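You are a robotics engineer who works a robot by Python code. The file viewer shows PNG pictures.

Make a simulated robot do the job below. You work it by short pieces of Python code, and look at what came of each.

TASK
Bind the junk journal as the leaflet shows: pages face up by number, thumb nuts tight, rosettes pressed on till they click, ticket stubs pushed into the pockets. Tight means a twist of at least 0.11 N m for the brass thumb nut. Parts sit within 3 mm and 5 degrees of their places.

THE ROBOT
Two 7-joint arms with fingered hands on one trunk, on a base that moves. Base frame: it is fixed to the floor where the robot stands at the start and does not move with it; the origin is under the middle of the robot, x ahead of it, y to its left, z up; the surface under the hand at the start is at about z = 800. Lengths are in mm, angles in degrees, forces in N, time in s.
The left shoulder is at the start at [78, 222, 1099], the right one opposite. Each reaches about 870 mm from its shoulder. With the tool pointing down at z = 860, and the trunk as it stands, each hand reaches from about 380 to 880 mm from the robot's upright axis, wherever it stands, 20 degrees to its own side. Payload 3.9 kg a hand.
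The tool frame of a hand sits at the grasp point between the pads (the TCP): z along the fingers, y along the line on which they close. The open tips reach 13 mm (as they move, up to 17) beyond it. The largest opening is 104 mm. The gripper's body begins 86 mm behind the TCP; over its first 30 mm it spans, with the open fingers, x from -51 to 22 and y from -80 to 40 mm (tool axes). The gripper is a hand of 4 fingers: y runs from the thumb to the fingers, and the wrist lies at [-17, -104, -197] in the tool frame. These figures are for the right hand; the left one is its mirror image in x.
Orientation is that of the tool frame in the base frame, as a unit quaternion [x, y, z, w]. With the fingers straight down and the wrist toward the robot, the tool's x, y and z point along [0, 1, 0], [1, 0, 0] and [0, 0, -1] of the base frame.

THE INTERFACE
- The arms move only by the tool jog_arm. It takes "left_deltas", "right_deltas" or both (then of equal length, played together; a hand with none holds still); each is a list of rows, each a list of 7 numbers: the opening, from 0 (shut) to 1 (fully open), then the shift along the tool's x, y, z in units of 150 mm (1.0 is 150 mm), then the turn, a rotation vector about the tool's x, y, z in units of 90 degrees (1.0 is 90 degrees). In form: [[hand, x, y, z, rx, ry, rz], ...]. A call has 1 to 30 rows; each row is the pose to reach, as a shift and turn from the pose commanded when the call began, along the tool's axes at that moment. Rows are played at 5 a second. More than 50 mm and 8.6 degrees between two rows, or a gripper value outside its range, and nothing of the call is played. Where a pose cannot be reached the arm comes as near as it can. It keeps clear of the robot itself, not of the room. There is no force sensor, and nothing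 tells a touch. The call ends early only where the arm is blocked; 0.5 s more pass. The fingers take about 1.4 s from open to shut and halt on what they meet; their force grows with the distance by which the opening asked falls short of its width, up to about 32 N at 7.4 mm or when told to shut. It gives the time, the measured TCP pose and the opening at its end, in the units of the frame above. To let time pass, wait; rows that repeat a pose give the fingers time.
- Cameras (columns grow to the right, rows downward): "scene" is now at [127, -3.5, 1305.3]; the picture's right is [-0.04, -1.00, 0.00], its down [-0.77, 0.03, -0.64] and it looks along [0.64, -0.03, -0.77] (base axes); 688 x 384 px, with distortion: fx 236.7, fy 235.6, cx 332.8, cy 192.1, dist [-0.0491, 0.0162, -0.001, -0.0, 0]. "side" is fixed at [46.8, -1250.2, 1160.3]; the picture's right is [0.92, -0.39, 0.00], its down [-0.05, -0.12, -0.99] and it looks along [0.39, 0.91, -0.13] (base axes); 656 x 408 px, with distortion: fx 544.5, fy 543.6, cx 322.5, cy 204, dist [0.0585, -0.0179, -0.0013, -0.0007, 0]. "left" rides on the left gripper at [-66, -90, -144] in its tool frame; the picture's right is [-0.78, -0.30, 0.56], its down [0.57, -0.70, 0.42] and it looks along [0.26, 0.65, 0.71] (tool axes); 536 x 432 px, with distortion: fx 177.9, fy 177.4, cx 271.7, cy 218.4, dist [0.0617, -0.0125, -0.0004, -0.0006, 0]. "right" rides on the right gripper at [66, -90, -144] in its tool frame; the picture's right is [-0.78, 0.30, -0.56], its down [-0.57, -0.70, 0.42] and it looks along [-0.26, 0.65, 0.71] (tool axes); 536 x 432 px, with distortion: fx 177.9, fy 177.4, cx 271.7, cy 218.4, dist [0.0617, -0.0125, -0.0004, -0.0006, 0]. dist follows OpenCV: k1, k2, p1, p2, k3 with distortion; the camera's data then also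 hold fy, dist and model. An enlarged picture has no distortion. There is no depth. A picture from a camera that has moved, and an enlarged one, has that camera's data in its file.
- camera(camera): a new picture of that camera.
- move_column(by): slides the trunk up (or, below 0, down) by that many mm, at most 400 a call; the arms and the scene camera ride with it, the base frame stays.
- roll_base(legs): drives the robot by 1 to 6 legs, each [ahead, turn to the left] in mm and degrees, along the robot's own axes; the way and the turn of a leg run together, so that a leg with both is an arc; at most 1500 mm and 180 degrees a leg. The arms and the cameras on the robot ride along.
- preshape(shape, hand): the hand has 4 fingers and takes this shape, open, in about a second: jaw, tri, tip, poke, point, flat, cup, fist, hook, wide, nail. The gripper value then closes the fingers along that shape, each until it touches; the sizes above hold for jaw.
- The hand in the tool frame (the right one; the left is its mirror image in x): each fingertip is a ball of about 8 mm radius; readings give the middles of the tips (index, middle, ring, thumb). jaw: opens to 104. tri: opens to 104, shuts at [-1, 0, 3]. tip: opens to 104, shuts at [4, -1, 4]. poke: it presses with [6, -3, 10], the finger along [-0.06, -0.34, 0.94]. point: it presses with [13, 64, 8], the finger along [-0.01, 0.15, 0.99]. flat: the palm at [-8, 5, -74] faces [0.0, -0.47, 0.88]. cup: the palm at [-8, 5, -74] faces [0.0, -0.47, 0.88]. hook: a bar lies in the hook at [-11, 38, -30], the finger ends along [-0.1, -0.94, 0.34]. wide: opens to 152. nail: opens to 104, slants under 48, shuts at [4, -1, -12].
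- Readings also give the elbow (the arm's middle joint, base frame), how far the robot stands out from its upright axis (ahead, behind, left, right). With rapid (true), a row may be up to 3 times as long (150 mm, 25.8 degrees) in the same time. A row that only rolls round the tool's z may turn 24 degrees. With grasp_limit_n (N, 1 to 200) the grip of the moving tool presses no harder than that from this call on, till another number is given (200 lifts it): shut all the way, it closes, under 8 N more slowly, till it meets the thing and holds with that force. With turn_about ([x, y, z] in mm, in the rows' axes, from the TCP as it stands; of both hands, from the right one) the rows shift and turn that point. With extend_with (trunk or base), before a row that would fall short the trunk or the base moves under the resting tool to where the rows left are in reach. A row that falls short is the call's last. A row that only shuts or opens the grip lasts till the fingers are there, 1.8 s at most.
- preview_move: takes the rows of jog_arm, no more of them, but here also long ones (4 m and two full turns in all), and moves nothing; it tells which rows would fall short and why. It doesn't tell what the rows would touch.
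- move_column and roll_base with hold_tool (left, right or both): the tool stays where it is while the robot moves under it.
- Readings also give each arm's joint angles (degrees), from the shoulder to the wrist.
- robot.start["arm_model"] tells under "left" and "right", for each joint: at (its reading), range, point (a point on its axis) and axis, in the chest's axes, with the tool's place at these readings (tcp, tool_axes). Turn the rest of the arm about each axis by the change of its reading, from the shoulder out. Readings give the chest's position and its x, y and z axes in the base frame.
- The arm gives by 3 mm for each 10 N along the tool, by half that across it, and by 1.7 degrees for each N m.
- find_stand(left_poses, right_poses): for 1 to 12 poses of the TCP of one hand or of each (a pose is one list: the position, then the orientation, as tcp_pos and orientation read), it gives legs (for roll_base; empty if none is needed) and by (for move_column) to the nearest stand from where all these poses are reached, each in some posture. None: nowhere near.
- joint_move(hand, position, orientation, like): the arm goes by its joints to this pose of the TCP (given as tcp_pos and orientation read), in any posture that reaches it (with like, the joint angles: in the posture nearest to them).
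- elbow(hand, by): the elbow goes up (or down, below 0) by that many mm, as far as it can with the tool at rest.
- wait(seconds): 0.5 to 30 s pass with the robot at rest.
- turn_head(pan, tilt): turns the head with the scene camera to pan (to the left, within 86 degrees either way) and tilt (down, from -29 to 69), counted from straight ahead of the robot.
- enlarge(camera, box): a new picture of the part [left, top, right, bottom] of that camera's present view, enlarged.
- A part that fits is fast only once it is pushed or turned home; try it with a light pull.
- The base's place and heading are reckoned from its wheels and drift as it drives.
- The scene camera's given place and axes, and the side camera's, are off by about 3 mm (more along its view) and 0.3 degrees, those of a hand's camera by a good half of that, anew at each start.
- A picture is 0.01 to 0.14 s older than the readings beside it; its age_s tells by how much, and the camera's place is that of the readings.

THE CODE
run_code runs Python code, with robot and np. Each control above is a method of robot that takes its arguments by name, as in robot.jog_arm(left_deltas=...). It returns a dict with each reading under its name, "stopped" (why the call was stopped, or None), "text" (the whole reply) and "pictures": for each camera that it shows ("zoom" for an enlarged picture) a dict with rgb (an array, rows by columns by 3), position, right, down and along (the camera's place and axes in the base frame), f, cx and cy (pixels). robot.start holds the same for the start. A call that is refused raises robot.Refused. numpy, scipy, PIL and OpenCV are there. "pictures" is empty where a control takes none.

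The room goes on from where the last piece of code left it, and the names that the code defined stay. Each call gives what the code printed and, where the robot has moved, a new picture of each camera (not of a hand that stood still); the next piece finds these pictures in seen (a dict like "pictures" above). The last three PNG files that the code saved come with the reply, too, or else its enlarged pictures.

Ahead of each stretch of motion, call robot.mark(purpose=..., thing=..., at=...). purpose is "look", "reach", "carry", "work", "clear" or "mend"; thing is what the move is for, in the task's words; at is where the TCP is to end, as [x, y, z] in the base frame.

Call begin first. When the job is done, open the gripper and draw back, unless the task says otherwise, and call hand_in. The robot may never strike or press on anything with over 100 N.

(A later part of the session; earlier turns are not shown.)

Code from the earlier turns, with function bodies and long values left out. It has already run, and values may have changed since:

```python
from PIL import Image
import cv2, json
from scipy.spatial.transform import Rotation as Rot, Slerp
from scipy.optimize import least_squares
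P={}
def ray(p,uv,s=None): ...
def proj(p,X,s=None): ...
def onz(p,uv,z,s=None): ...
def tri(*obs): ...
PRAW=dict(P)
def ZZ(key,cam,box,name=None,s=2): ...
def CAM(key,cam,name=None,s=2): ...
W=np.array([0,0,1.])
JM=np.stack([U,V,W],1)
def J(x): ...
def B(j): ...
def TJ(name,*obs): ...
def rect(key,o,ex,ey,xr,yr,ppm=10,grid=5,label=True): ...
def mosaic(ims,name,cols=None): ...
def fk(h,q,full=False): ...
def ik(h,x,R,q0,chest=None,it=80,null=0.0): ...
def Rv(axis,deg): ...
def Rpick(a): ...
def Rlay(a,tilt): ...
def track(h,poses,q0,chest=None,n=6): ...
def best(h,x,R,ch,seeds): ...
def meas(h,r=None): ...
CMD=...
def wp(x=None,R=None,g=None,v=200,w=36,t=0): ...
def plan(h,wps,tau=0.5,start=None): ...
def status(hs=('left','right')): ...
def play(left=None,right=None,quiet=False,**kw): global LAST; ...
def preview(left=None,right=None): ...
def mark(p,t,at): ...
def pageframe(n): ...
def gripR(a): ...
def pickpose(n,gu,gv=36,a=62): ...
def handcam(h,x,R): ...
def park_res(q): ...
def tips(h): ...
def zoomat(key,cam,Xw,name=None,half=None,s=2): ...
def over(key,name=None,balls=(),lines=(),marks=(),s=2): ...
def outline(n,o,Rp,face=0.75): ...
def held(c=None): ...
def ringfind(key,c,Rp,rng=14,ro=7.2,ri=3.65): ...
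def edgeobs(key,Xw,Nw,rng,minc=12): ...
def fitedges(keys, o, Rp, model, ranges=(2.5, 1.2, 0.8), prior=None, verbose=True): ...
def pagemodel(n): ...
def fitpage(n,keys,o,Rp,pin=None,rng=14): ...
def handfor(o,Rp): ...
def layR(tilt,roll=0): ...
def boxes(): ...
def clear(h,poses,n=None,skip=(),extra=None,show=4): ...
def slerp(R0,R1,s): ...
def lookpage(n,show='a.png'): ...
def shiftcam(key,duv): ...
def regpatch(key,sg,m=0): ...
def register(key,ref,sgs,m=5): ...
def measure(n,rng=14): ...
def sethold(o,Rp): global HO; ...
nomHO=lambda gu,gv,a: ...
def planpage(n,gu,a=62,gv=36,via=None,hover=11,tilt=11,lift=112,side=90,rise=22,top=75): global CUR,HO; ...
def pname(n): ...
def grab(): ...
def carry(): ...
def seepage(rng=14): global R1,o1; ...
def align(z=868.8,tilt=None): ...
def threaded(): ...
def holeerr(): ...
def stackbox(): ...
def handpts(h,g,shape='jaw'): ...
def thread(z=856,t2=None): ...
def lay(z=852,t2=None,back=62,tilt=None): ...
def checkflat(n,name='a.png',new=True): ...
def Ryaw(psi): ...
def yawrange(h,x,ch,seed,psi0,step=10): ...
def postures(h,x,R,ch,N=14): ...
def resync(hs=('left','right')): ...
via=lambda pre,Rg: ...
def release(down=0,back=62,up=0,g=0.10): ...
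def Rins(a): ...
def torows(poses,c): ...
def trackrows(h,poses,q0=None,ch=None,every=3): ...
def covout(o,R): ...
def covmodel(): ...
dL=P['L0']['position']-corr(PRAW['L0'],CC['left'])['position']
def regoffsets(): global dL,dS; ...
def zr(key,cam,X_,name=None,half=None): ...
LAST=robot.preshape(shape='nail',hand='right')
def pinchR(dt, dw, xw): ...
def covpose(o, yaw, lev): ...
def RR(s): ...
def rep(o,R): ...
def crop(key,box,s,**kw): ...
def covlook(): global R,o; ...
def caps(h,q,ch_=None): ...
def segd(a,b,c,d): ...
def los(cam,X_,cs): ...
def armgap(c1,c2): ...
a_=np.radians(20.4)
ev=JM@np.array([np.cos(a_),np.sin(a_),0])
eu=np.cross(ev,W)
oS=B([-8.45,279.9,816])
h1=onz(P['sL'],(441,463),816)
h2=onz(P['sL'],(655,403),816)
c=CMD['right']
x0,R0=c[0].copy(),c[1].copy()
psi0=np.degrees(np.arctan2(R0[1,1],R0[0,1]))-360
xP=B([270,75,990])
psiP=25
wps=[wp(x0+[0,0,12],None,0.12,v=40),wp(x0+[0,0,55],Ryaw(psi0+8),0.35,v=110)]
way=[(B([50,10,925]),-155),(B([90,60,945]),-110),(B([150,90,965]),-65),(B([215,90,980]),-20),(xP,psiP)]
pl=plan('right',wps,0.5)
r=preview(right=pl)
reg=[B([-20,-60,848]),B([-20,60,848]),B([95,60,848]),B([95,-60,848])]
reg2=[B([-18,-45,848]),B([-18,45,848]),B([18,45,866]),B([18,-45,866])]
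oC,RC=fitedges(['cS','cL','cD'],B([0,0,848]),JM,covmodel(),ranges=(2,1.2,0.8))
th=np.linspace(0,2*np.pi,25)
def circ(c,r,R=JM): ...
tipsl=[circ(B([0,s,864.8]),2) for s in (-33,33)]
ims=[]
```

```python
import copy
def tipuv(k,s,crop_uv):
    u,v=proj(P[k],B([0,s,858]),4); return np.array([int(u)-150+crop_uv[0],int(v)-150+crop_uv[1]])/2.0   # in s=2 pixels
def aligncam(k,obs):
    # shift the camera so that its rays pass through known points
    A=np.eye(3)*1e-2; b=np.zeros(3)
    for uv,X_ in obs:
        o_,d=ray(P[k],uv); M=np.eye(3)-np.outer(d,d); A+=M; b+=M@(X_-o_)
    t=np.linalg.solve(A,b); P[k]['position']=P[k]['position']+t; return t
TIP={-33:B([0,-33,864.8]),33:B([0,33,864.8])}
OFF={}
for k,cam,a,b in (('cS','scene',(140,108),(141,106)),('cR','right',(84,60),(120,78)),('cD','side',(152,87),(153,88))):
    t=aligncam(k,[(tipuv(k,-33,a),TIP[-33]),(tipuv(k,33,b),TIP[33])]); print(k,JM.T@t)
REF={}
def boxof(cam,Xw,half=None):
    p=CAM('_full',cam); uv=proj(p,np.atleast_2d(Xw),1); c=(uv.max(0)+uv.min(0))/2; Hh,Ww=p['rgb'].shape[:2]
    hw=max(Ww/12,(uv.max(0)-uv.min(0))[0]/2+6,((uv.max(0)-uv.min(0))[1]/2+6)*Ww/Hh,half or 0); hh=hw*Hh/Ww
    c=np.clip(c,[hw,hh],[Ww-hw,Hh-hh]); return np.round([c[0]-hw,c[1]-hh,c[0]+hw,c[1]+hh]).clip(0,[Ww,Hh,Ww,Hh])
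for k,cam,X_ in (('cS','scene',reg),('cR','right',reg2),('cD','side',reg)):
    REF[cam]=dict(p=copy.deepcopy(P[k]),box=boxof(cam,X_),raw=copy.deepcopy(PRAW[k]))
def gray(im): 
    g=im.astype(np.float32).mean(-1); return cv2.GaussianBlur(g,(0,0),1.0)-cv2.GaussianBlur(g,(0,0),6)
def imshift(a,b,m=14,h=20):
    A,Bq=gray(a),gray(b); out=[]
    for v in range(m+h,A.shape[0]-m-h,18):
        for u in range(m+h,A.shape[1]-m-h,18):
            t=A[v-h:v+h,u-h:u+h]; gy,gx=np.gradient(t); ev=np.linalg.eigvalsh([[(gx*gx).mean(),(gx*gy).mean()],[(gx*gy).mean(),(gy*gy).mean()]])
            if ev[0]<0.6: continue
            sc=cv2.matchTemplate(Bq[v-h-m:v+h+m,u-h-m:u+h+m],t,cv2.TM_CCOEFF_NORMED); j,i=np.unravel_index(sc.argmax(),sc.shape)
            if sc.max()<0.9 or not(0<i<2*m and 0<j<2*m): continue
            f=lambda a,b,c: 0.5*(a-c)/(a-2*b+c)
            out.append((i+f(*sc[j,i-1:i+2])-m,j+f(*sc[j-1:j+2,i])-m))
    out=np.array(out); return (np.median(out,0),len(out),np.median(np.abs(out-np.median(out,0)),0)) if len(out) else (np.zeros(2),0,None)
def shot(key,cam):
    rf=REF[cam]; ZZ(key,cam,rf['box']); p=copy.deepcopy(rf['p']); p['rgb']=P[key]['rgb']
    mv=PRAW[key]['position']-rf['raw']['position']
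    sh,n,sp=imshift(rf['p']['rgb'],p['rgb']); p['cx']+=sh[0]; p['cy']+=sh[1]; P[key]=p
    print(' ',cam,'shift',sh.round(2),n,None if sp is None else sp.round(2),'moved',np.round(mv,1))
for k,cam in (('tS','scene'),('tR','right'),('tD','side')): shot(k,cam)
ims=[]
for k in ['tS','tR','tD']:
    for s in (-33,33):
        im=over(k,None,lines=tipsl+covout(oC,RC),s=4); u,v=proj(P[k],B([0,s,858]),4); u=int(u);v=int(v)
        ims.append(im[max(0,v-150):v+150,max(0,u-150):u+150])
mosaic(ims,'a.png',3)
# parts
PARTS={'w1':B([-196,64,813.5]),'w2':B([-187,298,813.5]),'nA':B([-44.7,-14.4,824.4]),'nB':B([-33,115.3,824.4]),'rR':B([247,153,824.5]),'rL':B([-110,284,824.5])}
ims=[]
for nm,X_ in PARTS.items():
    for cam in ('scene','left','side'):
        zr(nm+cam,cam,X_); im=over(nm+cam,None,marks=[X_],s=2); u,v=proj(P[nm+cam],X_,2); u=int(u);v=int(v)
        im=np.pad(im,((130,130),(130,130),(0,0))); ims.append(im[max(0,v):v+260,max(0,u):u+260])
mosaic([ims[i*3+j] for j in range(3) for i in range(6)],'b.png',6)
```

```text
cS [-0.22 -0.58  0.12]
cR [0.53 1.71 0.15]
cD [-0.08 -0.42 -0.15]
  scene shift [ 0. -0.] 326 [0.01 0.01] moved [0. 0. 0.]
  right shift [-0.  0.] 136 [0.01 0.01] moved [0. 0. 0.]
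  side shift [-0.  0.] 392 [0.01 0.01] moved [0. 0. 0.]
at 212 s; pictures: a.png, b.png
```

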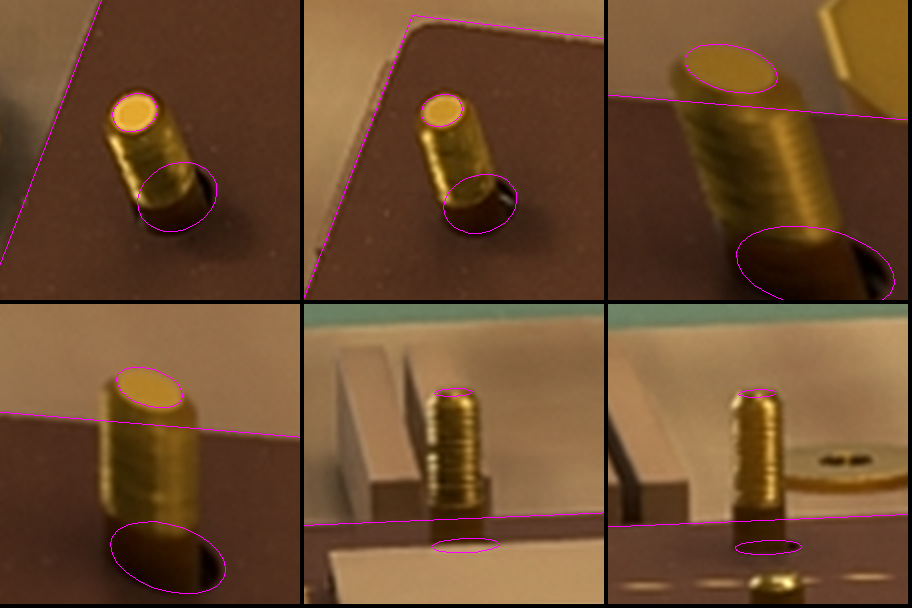

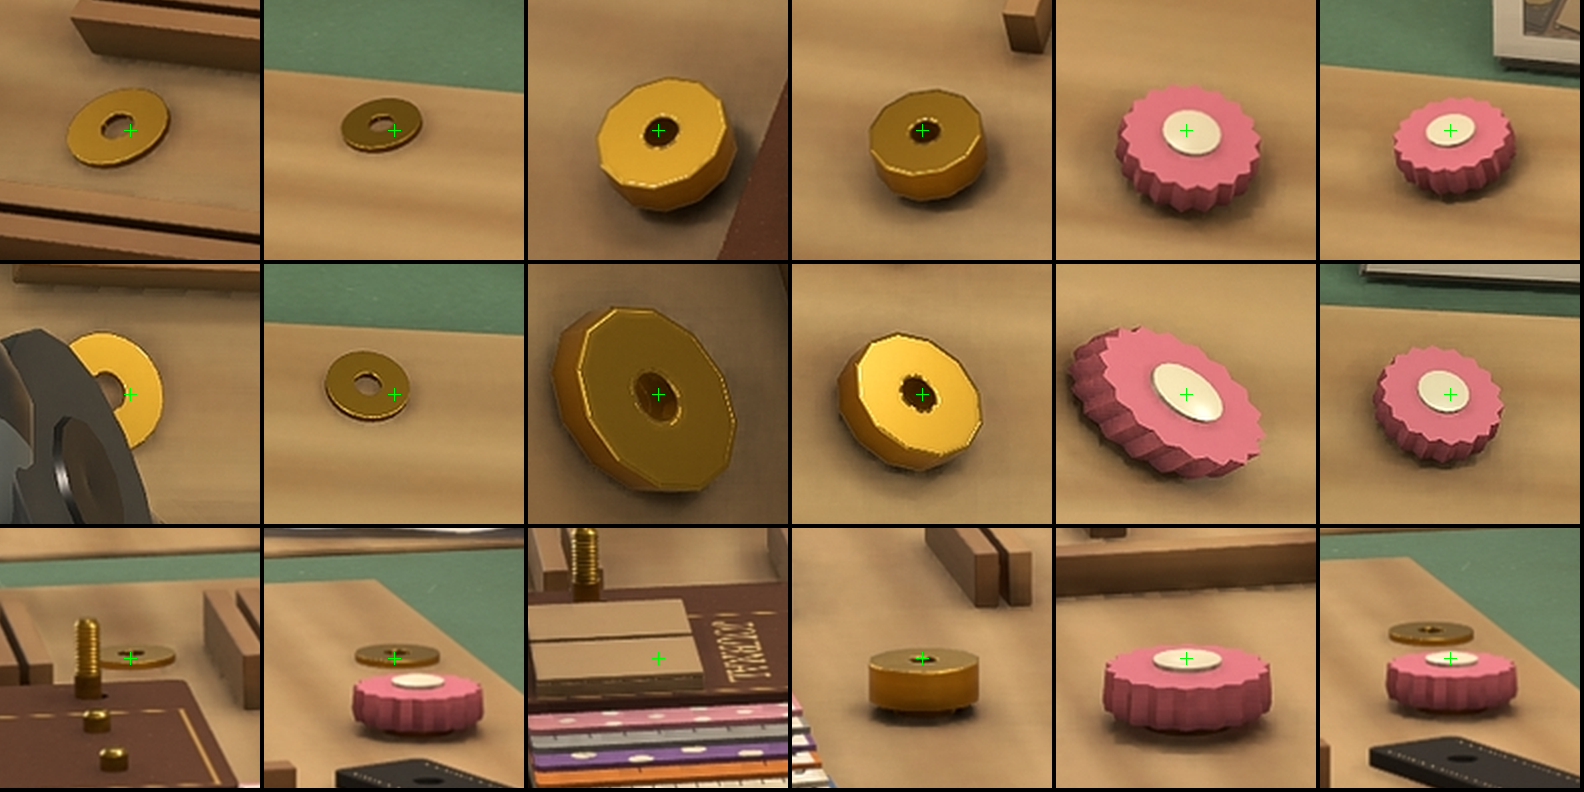

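```python
obs={'w1':((118,126),(104,127),(133,128)),'w2':((118,123),(104,119),(133,126)),'nA':((133,131),(130,132),None),'nB':((134,130),(127,129),(131,131)),'rR':((136,132),(132,128),(131,131)),'rL':((130,129),(124,127),(132,130))}
for nm,ob in obs.items():
    L_=[]
    for cam,uv in zip(('scene','left','side'),ob):
        if uv is None: continue
        u,v=proj(P[nm+cam],PARTS[nm],2); L_.append((P[nm+cam],(int(u)-130+uv[0],int(v)-130+uv[1])))
    x,e=tri(*L_); print(nm,J(x),e); PARTS[nm]=x
def stripmodel():
    ps=[];ns=[];ws=[]; th=np.linspace(0,2*np.pi,20,endpoint=False)
    for s_ in (-33,33):
        for t in th: ps.append([3.7*np.cos(t),s_+3.7*np.sin(t),0]); ns.append([np.cos(t),np.sin(t),0]); ws.append(1)
    return np.array(ps,float),np.array(ns,float),np.array(ws,float)
def stripsil(o,R,cam):
    # silhouette edges: top edges on the far sides, bottom edges on the near sides
    d=R.T@(cam-o); ps=[];ns=[]
    for sg in (-1,1):
        z=-4 if d[0]*sg>13 else 0
        for v in np.linspace(-50,50,16): ps.append([13*sg,v,z]); ns.append([sg,0,0])
        z=-4 if d[1]*sg>55 else 0
        for u in np.linspace(-9,9,6): ps.append([u,55*sg,z]); ns.append([0,sg,0])
    return np.array(ps,float),np.array(ns,float),np.ones(len(ps))*0.7
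def fitmulti(keys,o,Rp,modelf,ranges=(2.5,1.2,0.8),prior=None,verbose=True):
    for rng in ranges:
        obs=[]
        for k in keys:
            Mp,Mn,Mw=modelf(o,Rp,P[k]['position'])
            Xw=o+Mp@Rp.T; Nw=Mn@Rp.T; E,ok=edgeobs(k,Xw,Nw,rng); Tw=np.cross(Rp[:,2],Nw)
            d=E-P[k]['position']; nn=np.cross(d,Tw); nn/=np.linalg.norm(nn,axis=1)[:,None]
            obs.append((Mp[ok],E[ok],nn[ok],Mw[ok]))
        def rs(x,split=False):
            R=Rot.from_rotvec(x[3:]/100).as_matrix()@Rp; r=[((o+x[:3]+m@R.T-E)*nn).sum(1)*w for m,E,nn,w in obs]
            if split: return r
            return np.concatenate(r+[x*0.01]+([prior(o+x[:3],R)] if prior else []))
        s=least_squares(rs,np.zeros(6),loss='cauchy',f_scale=0.25*rng); rr=rs(s.x,True)
        o=o+s.x[:3]; Rp=Rot.from_rotvec(s.x[3:]/100).as_matrix()@Rp
    if verbose: print(' fit',[(k,len(r),round(float(np.median(np.abs(r))),2) if len(r) else None) for k,r in zip(keys,rr)])
    return o,Rp
def stripf(o,R,cam): return tuple(np.concatenate([a,b]) for a,b in zip(stripmodel(),stripsil(o,R,cam)))
def stripout(o,R):
    ls=[np.array([[-13,-55],[13,-55],[13,55],[-13,55],[-13,-55]])]+[np.c_[3.7*np.cos(th),s_+3.7*np.sin(th)] for s_ in (-33,33)]
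    return [o+np.c_[l,np.zeros(len(l))]@R.T for l in ls]
RS=np.stack([eu,ev,W],1); print(np.linalg.det(RS))
Xs=[oS+ev*58,oS-ev*58]
zr('sS','scene',Xs); zr('sL','left',Xs); zoomat('sD','side',Xs)
flat=lambda o,R: R[:2,2]*300
oS1,RS1=fitmulti(['sS','sL','sD'],oS,RS,stripf,prior=flat); rep(oS1,RS1)
mosaic([over(k,None,lines=stripout(oS1,RS1),s=1) for k in ('sS','sL','sD')],'a.png',2)
```

```text
w1 [-200.56   65.07  812.76] [0.66 0.6  0.38]
w2 [-193.04  300.93  813.26] [0.97 0.81 0.74]
nA [-44.44 -14.41 823.78] [0.21 0.21]
nB [-32.93 115.72 824.01] [0.51 0.43 0.39]
rR [247.96 153.12 824.44] [0.4  0.49 0.29]
rL [-111.08  284.98  824.12] [0.59 0.47 0.4 ]
0.9999999999999999
 fit [('sS', 46, 0.39), ('sL', 84, 0.05), ('sD', 59, 0.1)]
o [ -8.95 281.03 815.67] rot [  0.01  -0.01 -69.82] holeN [-39.92 269.65 815.67] holeF [ 22.03 292.42 815.68]
at 212 s; pictures: a.png
```

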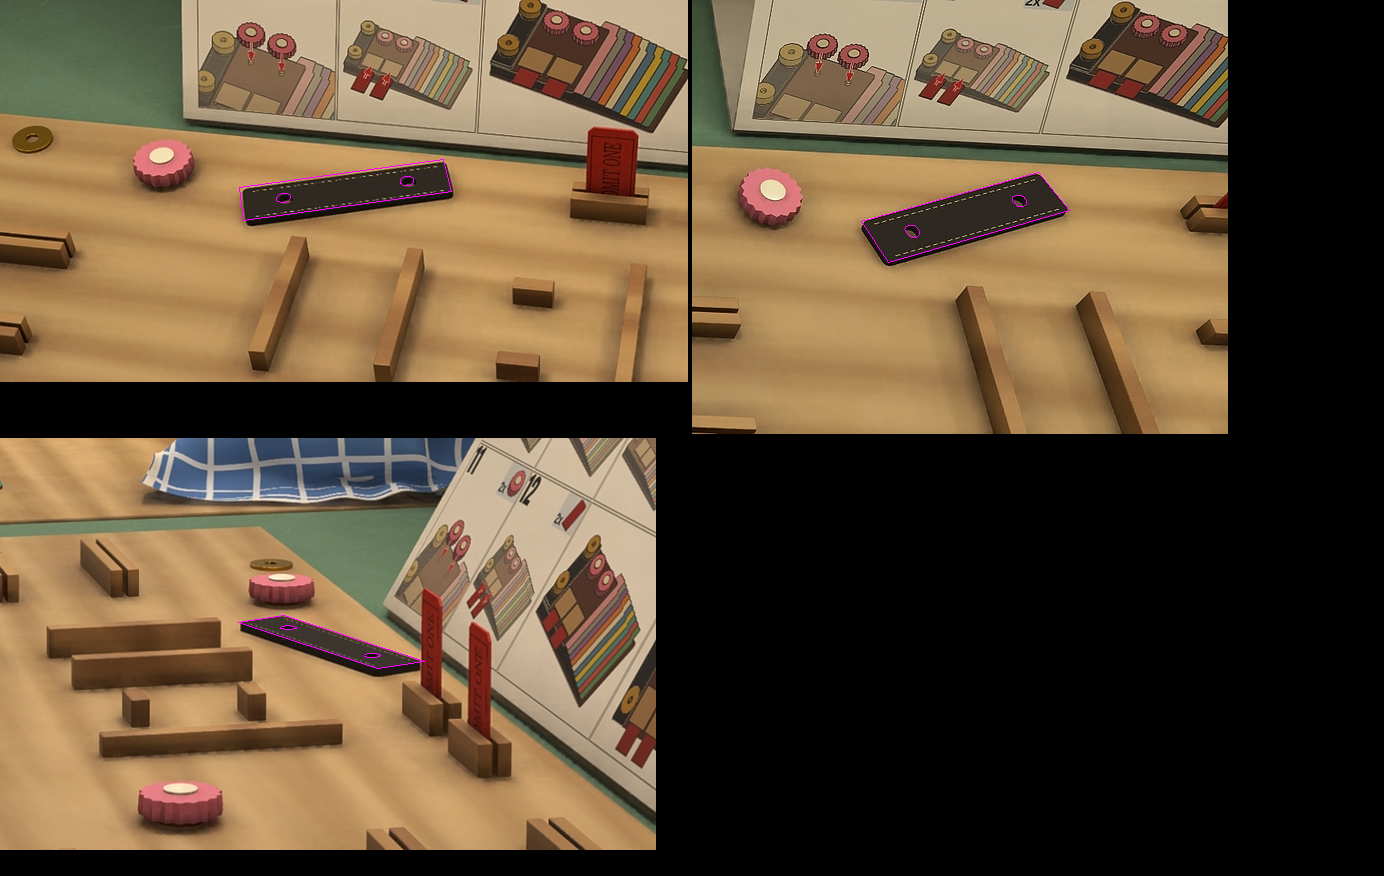

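```python
mid_t=np.array([-4.4,-0.8,-12.6]); dtL=np.array([-8.3,42,2.4])
RgS=pinchR(dtL,-RS1[:,0],-RS1[:,1]); print('psi',np.degrees(np.arctan2(RgS[1,1],RgS[0,1])),RgS[:,2])
def at_mid(m,R,mt=None): return np.asarray(m)-R@(mid_t if mt is None else mt)
xg=at_mid(np.r_[oS1[:2],811.7+8],RgS); xh=xg+[0,0,16]
mark('reach','black strip',xg)
LAST=robot.preshape(shape='nail',hand='left'); resync(['left']); CMD['left'][2]=1.0
print(LAST['left_fingertips'])
x0=CMD['left'][0]
pl=plan('left',[wp(xh+JM@np.array([-12,-22,60]),RgS,0.38,v=190),wp(xh,RgS,v=90)],0.6)
r=preview(left=pl)
if 'every row is in reach' in r['text']:
    play(left=pl); print(LAST['left_fingertips'])
    tp=tips('left'); print(J(tp[0]),J(tp[3]),(tp[[0,3]]-oS1)@RS1)
    zr('sS','scene',Xs); zoomat('sL','left',Xs); zoomat('sD','side',Xs); zoomat('sR','right',Xs)
    bl=[(tp[0],8),(tp[3],8)]
    over('sS','a.png',lines=stripout(oS1,RS1),balls=bl); over('sL','b.png',lines=stripout(oS1,RS1),balls=bl); over('sD','c.png',lines=stripout(oS1,RS1),balls=bl)
```

```text
psi 20.540979018099975 [ 0.05  0.02 -1.  ]
[[-11.8, 57.4, 3.6], [10.9, -2.4, -44.6], [29.9, -6.6, -49.7], [-0.5, -59.7, 0.6]]
17 rows: every row is in reach
left fingertips at the last pose, as now bent (base frame): [[755.0, 87.0, 824.0], [687.0, 86.0, 867.0], [676.0, 102.0, 873.0], [640.0, 57.0, 819.0]]
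left J [-13.86 279.08 821.5 ] err [-0.37 -0.96 -1.67] rot [-0.04 -0.03  0.17] gap 40.7 q [  66.   35.  -55.   72. -145.   78. -112.]
t 216.7 chest [-0.7, -0.1, 1094.8] stopped None
[[-10.0, 26.7, -12.2], [10.6, -4.6, -45.5], [29.7, -6.5, -54.3], [-1.5, -28.8, -12.8]]
[-18.92 306.44 835.18] [  2.82 254.73 832.67] [[-27.29  -0.59  19.51]
 [ 28.74   1.97  16.99]]
at 217 s; pictures: scene, left, side, a.png, b.png, c.png
```

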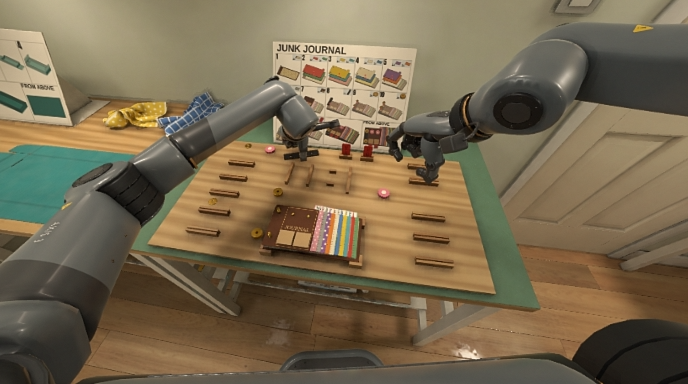

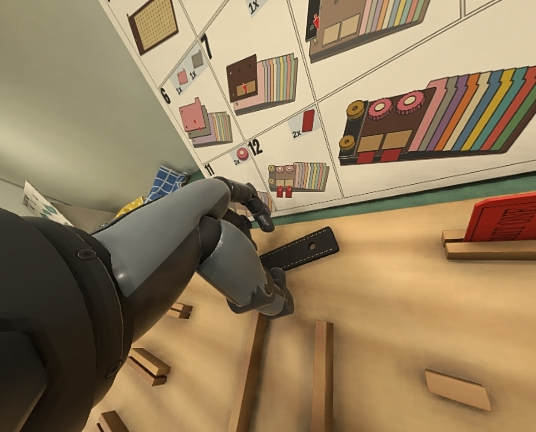

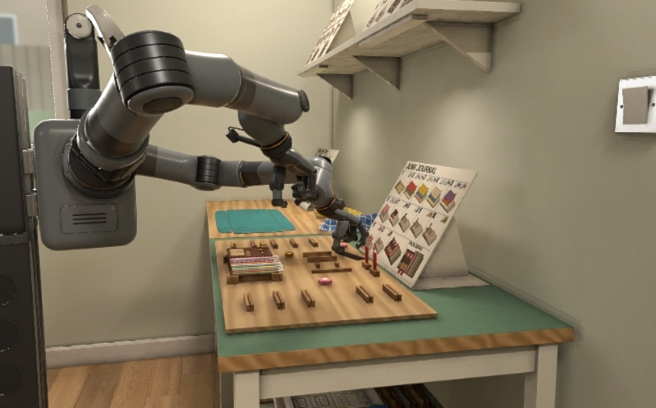

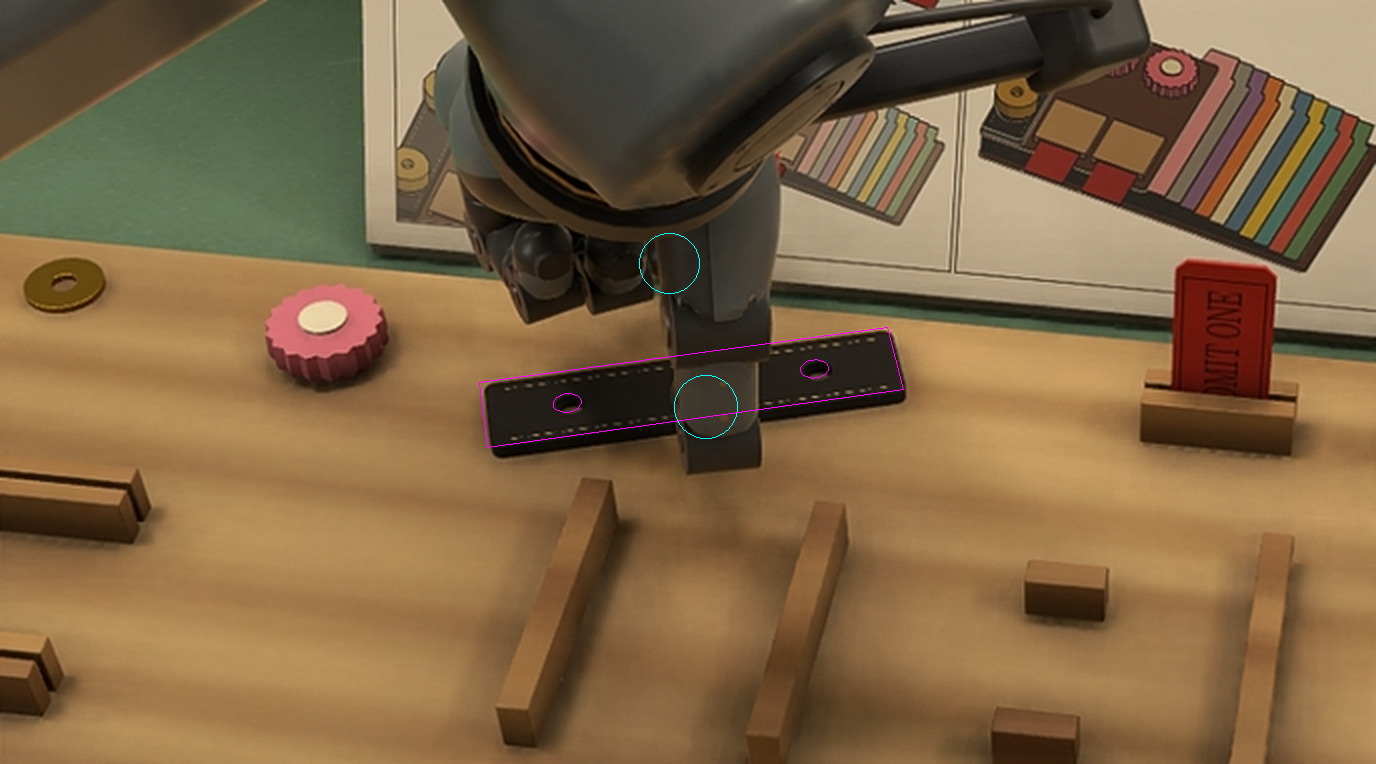

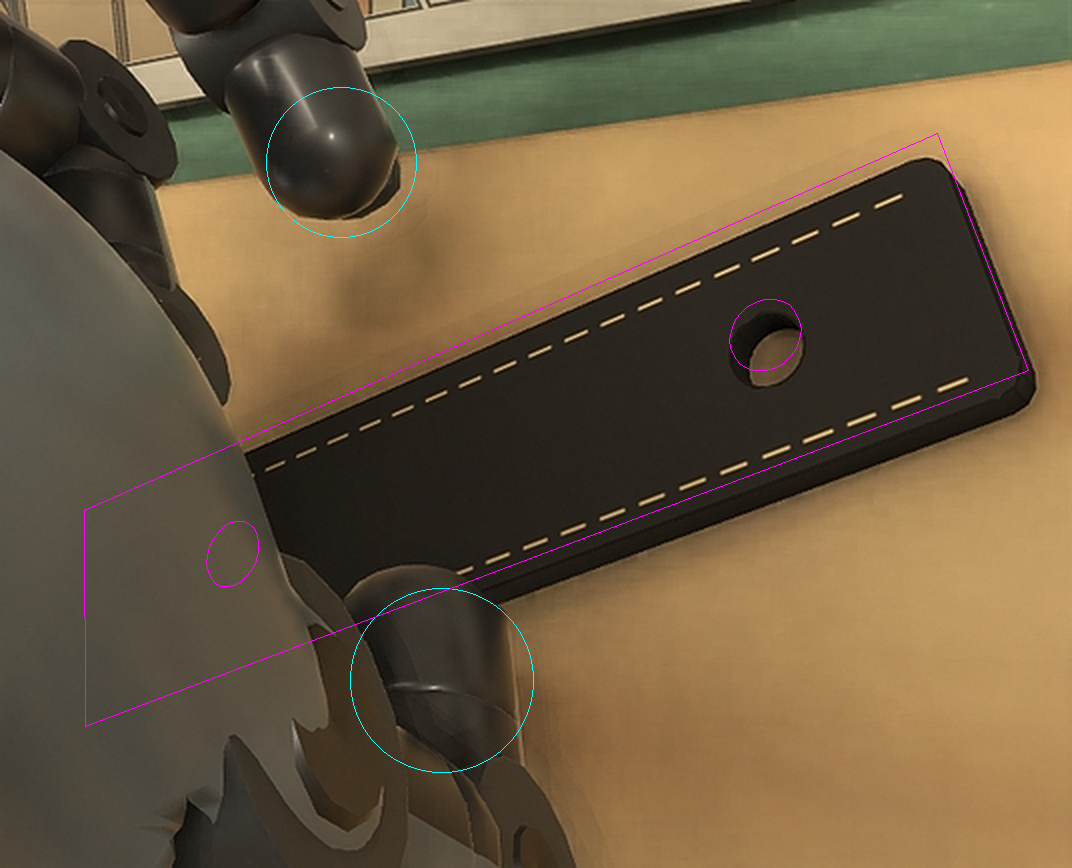

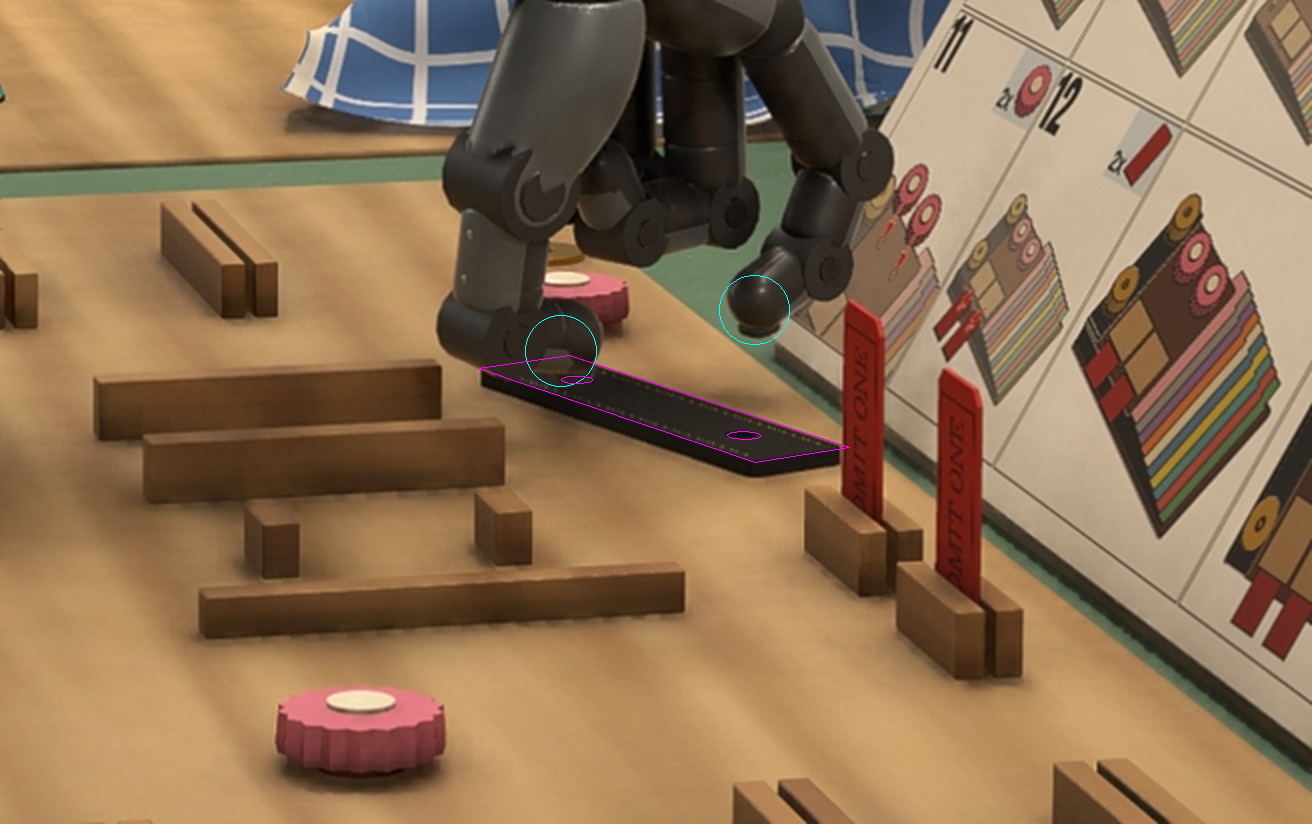

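```python
x0=CMD['left'][0].copy(); xg=x0+[0,0,-17.5]
play(left=plan('left',[wp(xg,v=30)],0.3))
print(LAST['left_fingertips']); zoomat('sD0','side',Xs)
play(left=[(xg,CMD['left'][1],0.0)],grasp_limit_n=6)
print(LAST['left_fingertips'])
tp=tips('left'); print((tp[[0,3]]-oS1)@RS1)
zoomat('sL','left',Xs); zoomat('sD','side',Xs)
over('sD0','a.png'); over('sL','b.png',lines=stripout(oS1,RS1)); over('sD','c.png',lines=stripout(oS1,RS1))
```

```text
left J [-12.14 280.73 807.2 ] err [1.35 0.69 1.53] rot [ 0.06 -0.08  0.17] gap 40.8 q [  66.   34.  -56.   71. -146.   77. -111.]
t 218.0 chest [-0.9, -0.2, 1095.6] stopped None
[[-10.0, 26.7, -12.2], [10.6, -4.6, -45.5], [29.7, -6.5, -54.3], [-0.5, -28.7, -13.0]]
left J [-13.43 279.97 809.9 ] err [ 0.07 -0.07  4.23] rot [ 0.16 -0.12  0.07] gap 13.5 q [  66.   34.  -56.   71. -146.   77. -111.]
t 219.7 chest [-1.0, -0.4, 1095.5] stopped None
[[-7.8, 14.2, -8.8], [10.6, -4.6, -45.5], [29.7, -6.5, -54.3], [-0.2, -21.1, -12.4]]
[[-15.47   0.39   3.87]
 [ 20.79  -0.16   5.38]]
at 220 s; pictures: scene, left, side, a.png, b.png, c.png
```

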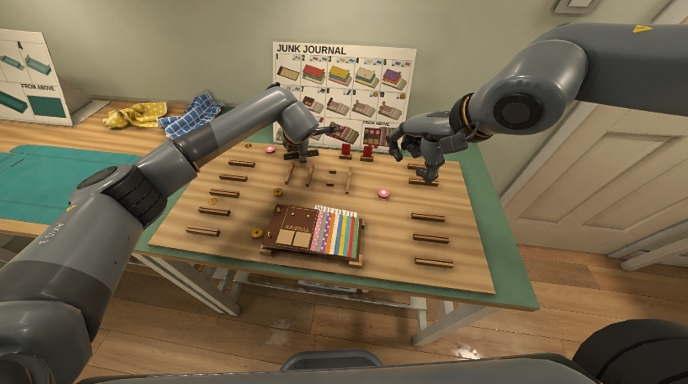

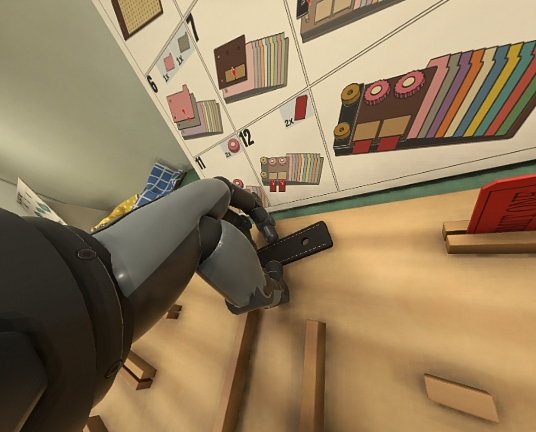

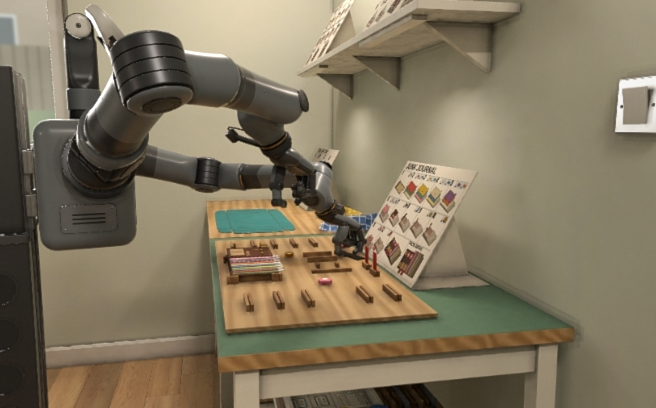

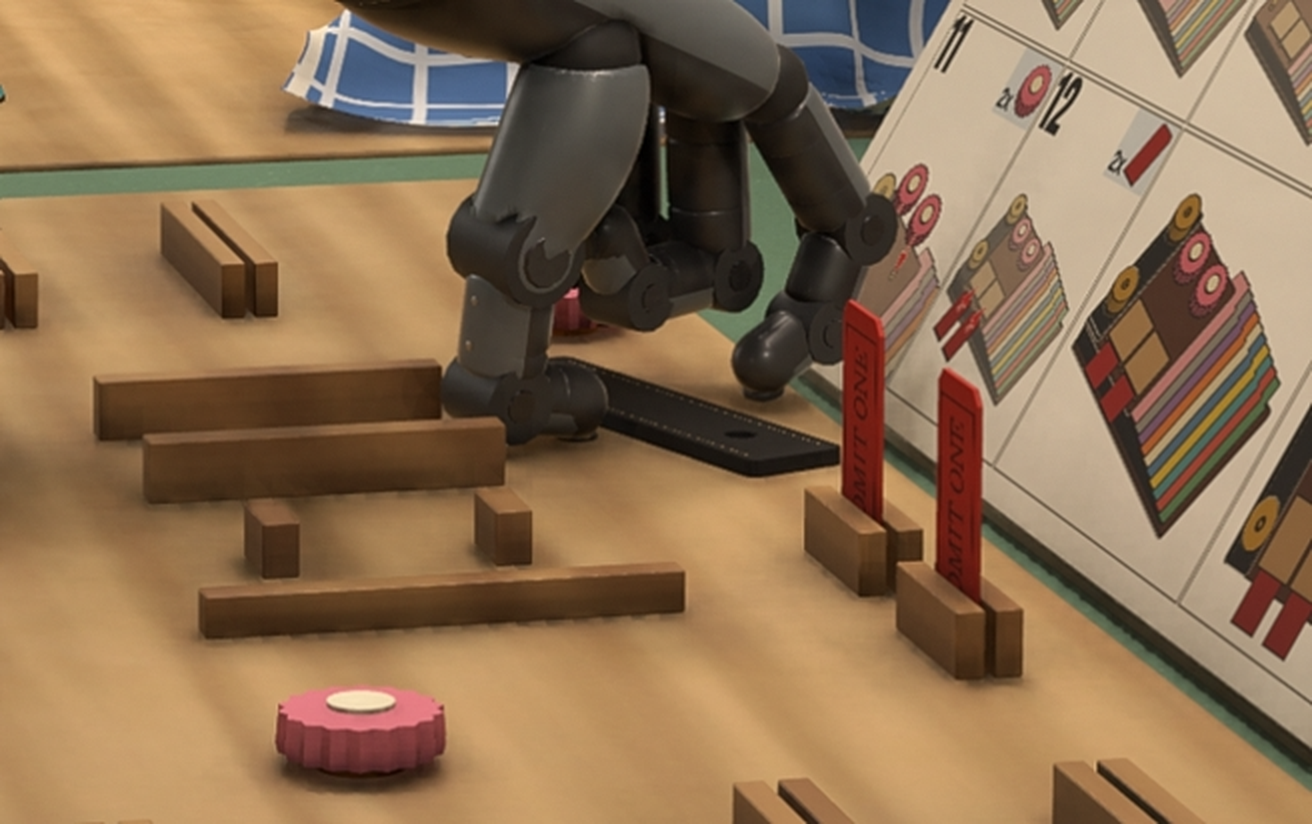

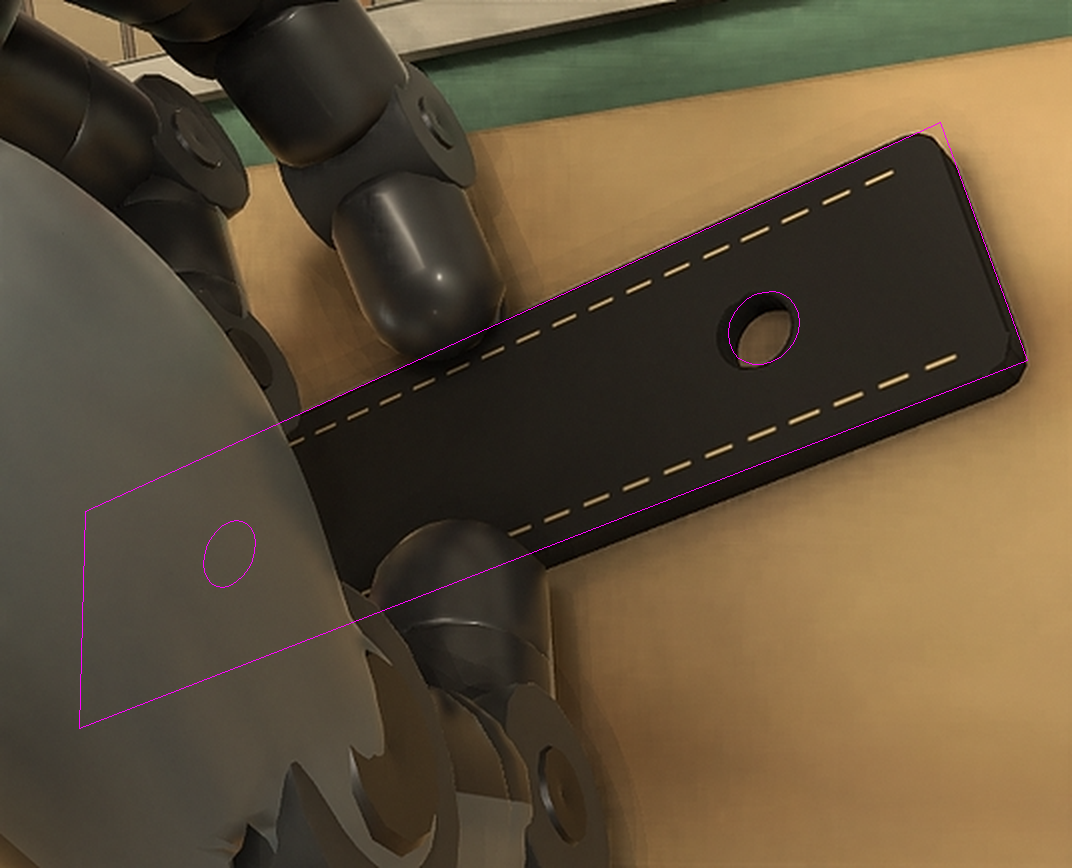

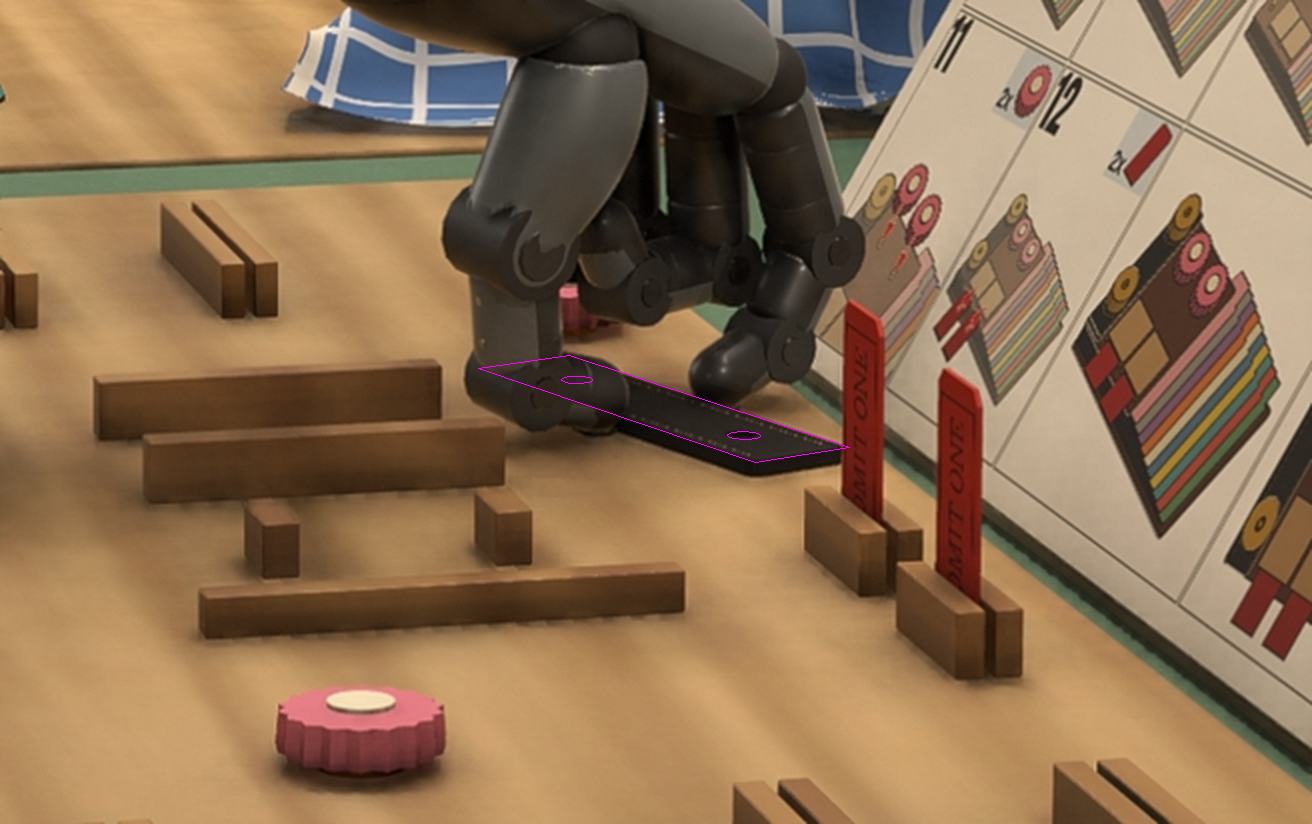

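```python
zoomat('sR0','right',oS1); zoomat('sL0','left',oS1)
mark('carry','black strip',B([0,0,848]))
play(left=plan('left',[wp(xg+[0,0,22],v=36)],0.3))
print(LAST['left_fingertips'])
Xs2=[x+[0,0,18] for x in Xs]
zoomat('sL','left',Xs2); zoomat('sD','side',Xs2); zr('sS','scene',Xs2); zoomat('sR','right',Xs2)
over('sL0','a.png'); over('sL','b.png'); over('sD','c.png')
```

```text
left J [-13.6  279.84 828.1 ] err [-0.11 -0.2   0.43] rot [-0.05 -0.03  0.24] gap 11.6 q [  67.   36.  -56.   72. -145.   78. -112.]
t 221.2 chest [-0.9, 0.0, 1094.5] stopped None
[[-7.8, 13.7, -8.6], [11.0, -2.0, -54.3], [30.0, -7.0, -62.7], [0.7, -21.7, -12.3]]
at 221 s; pictures: scene, left, side, a.png, b.png, c.png
```

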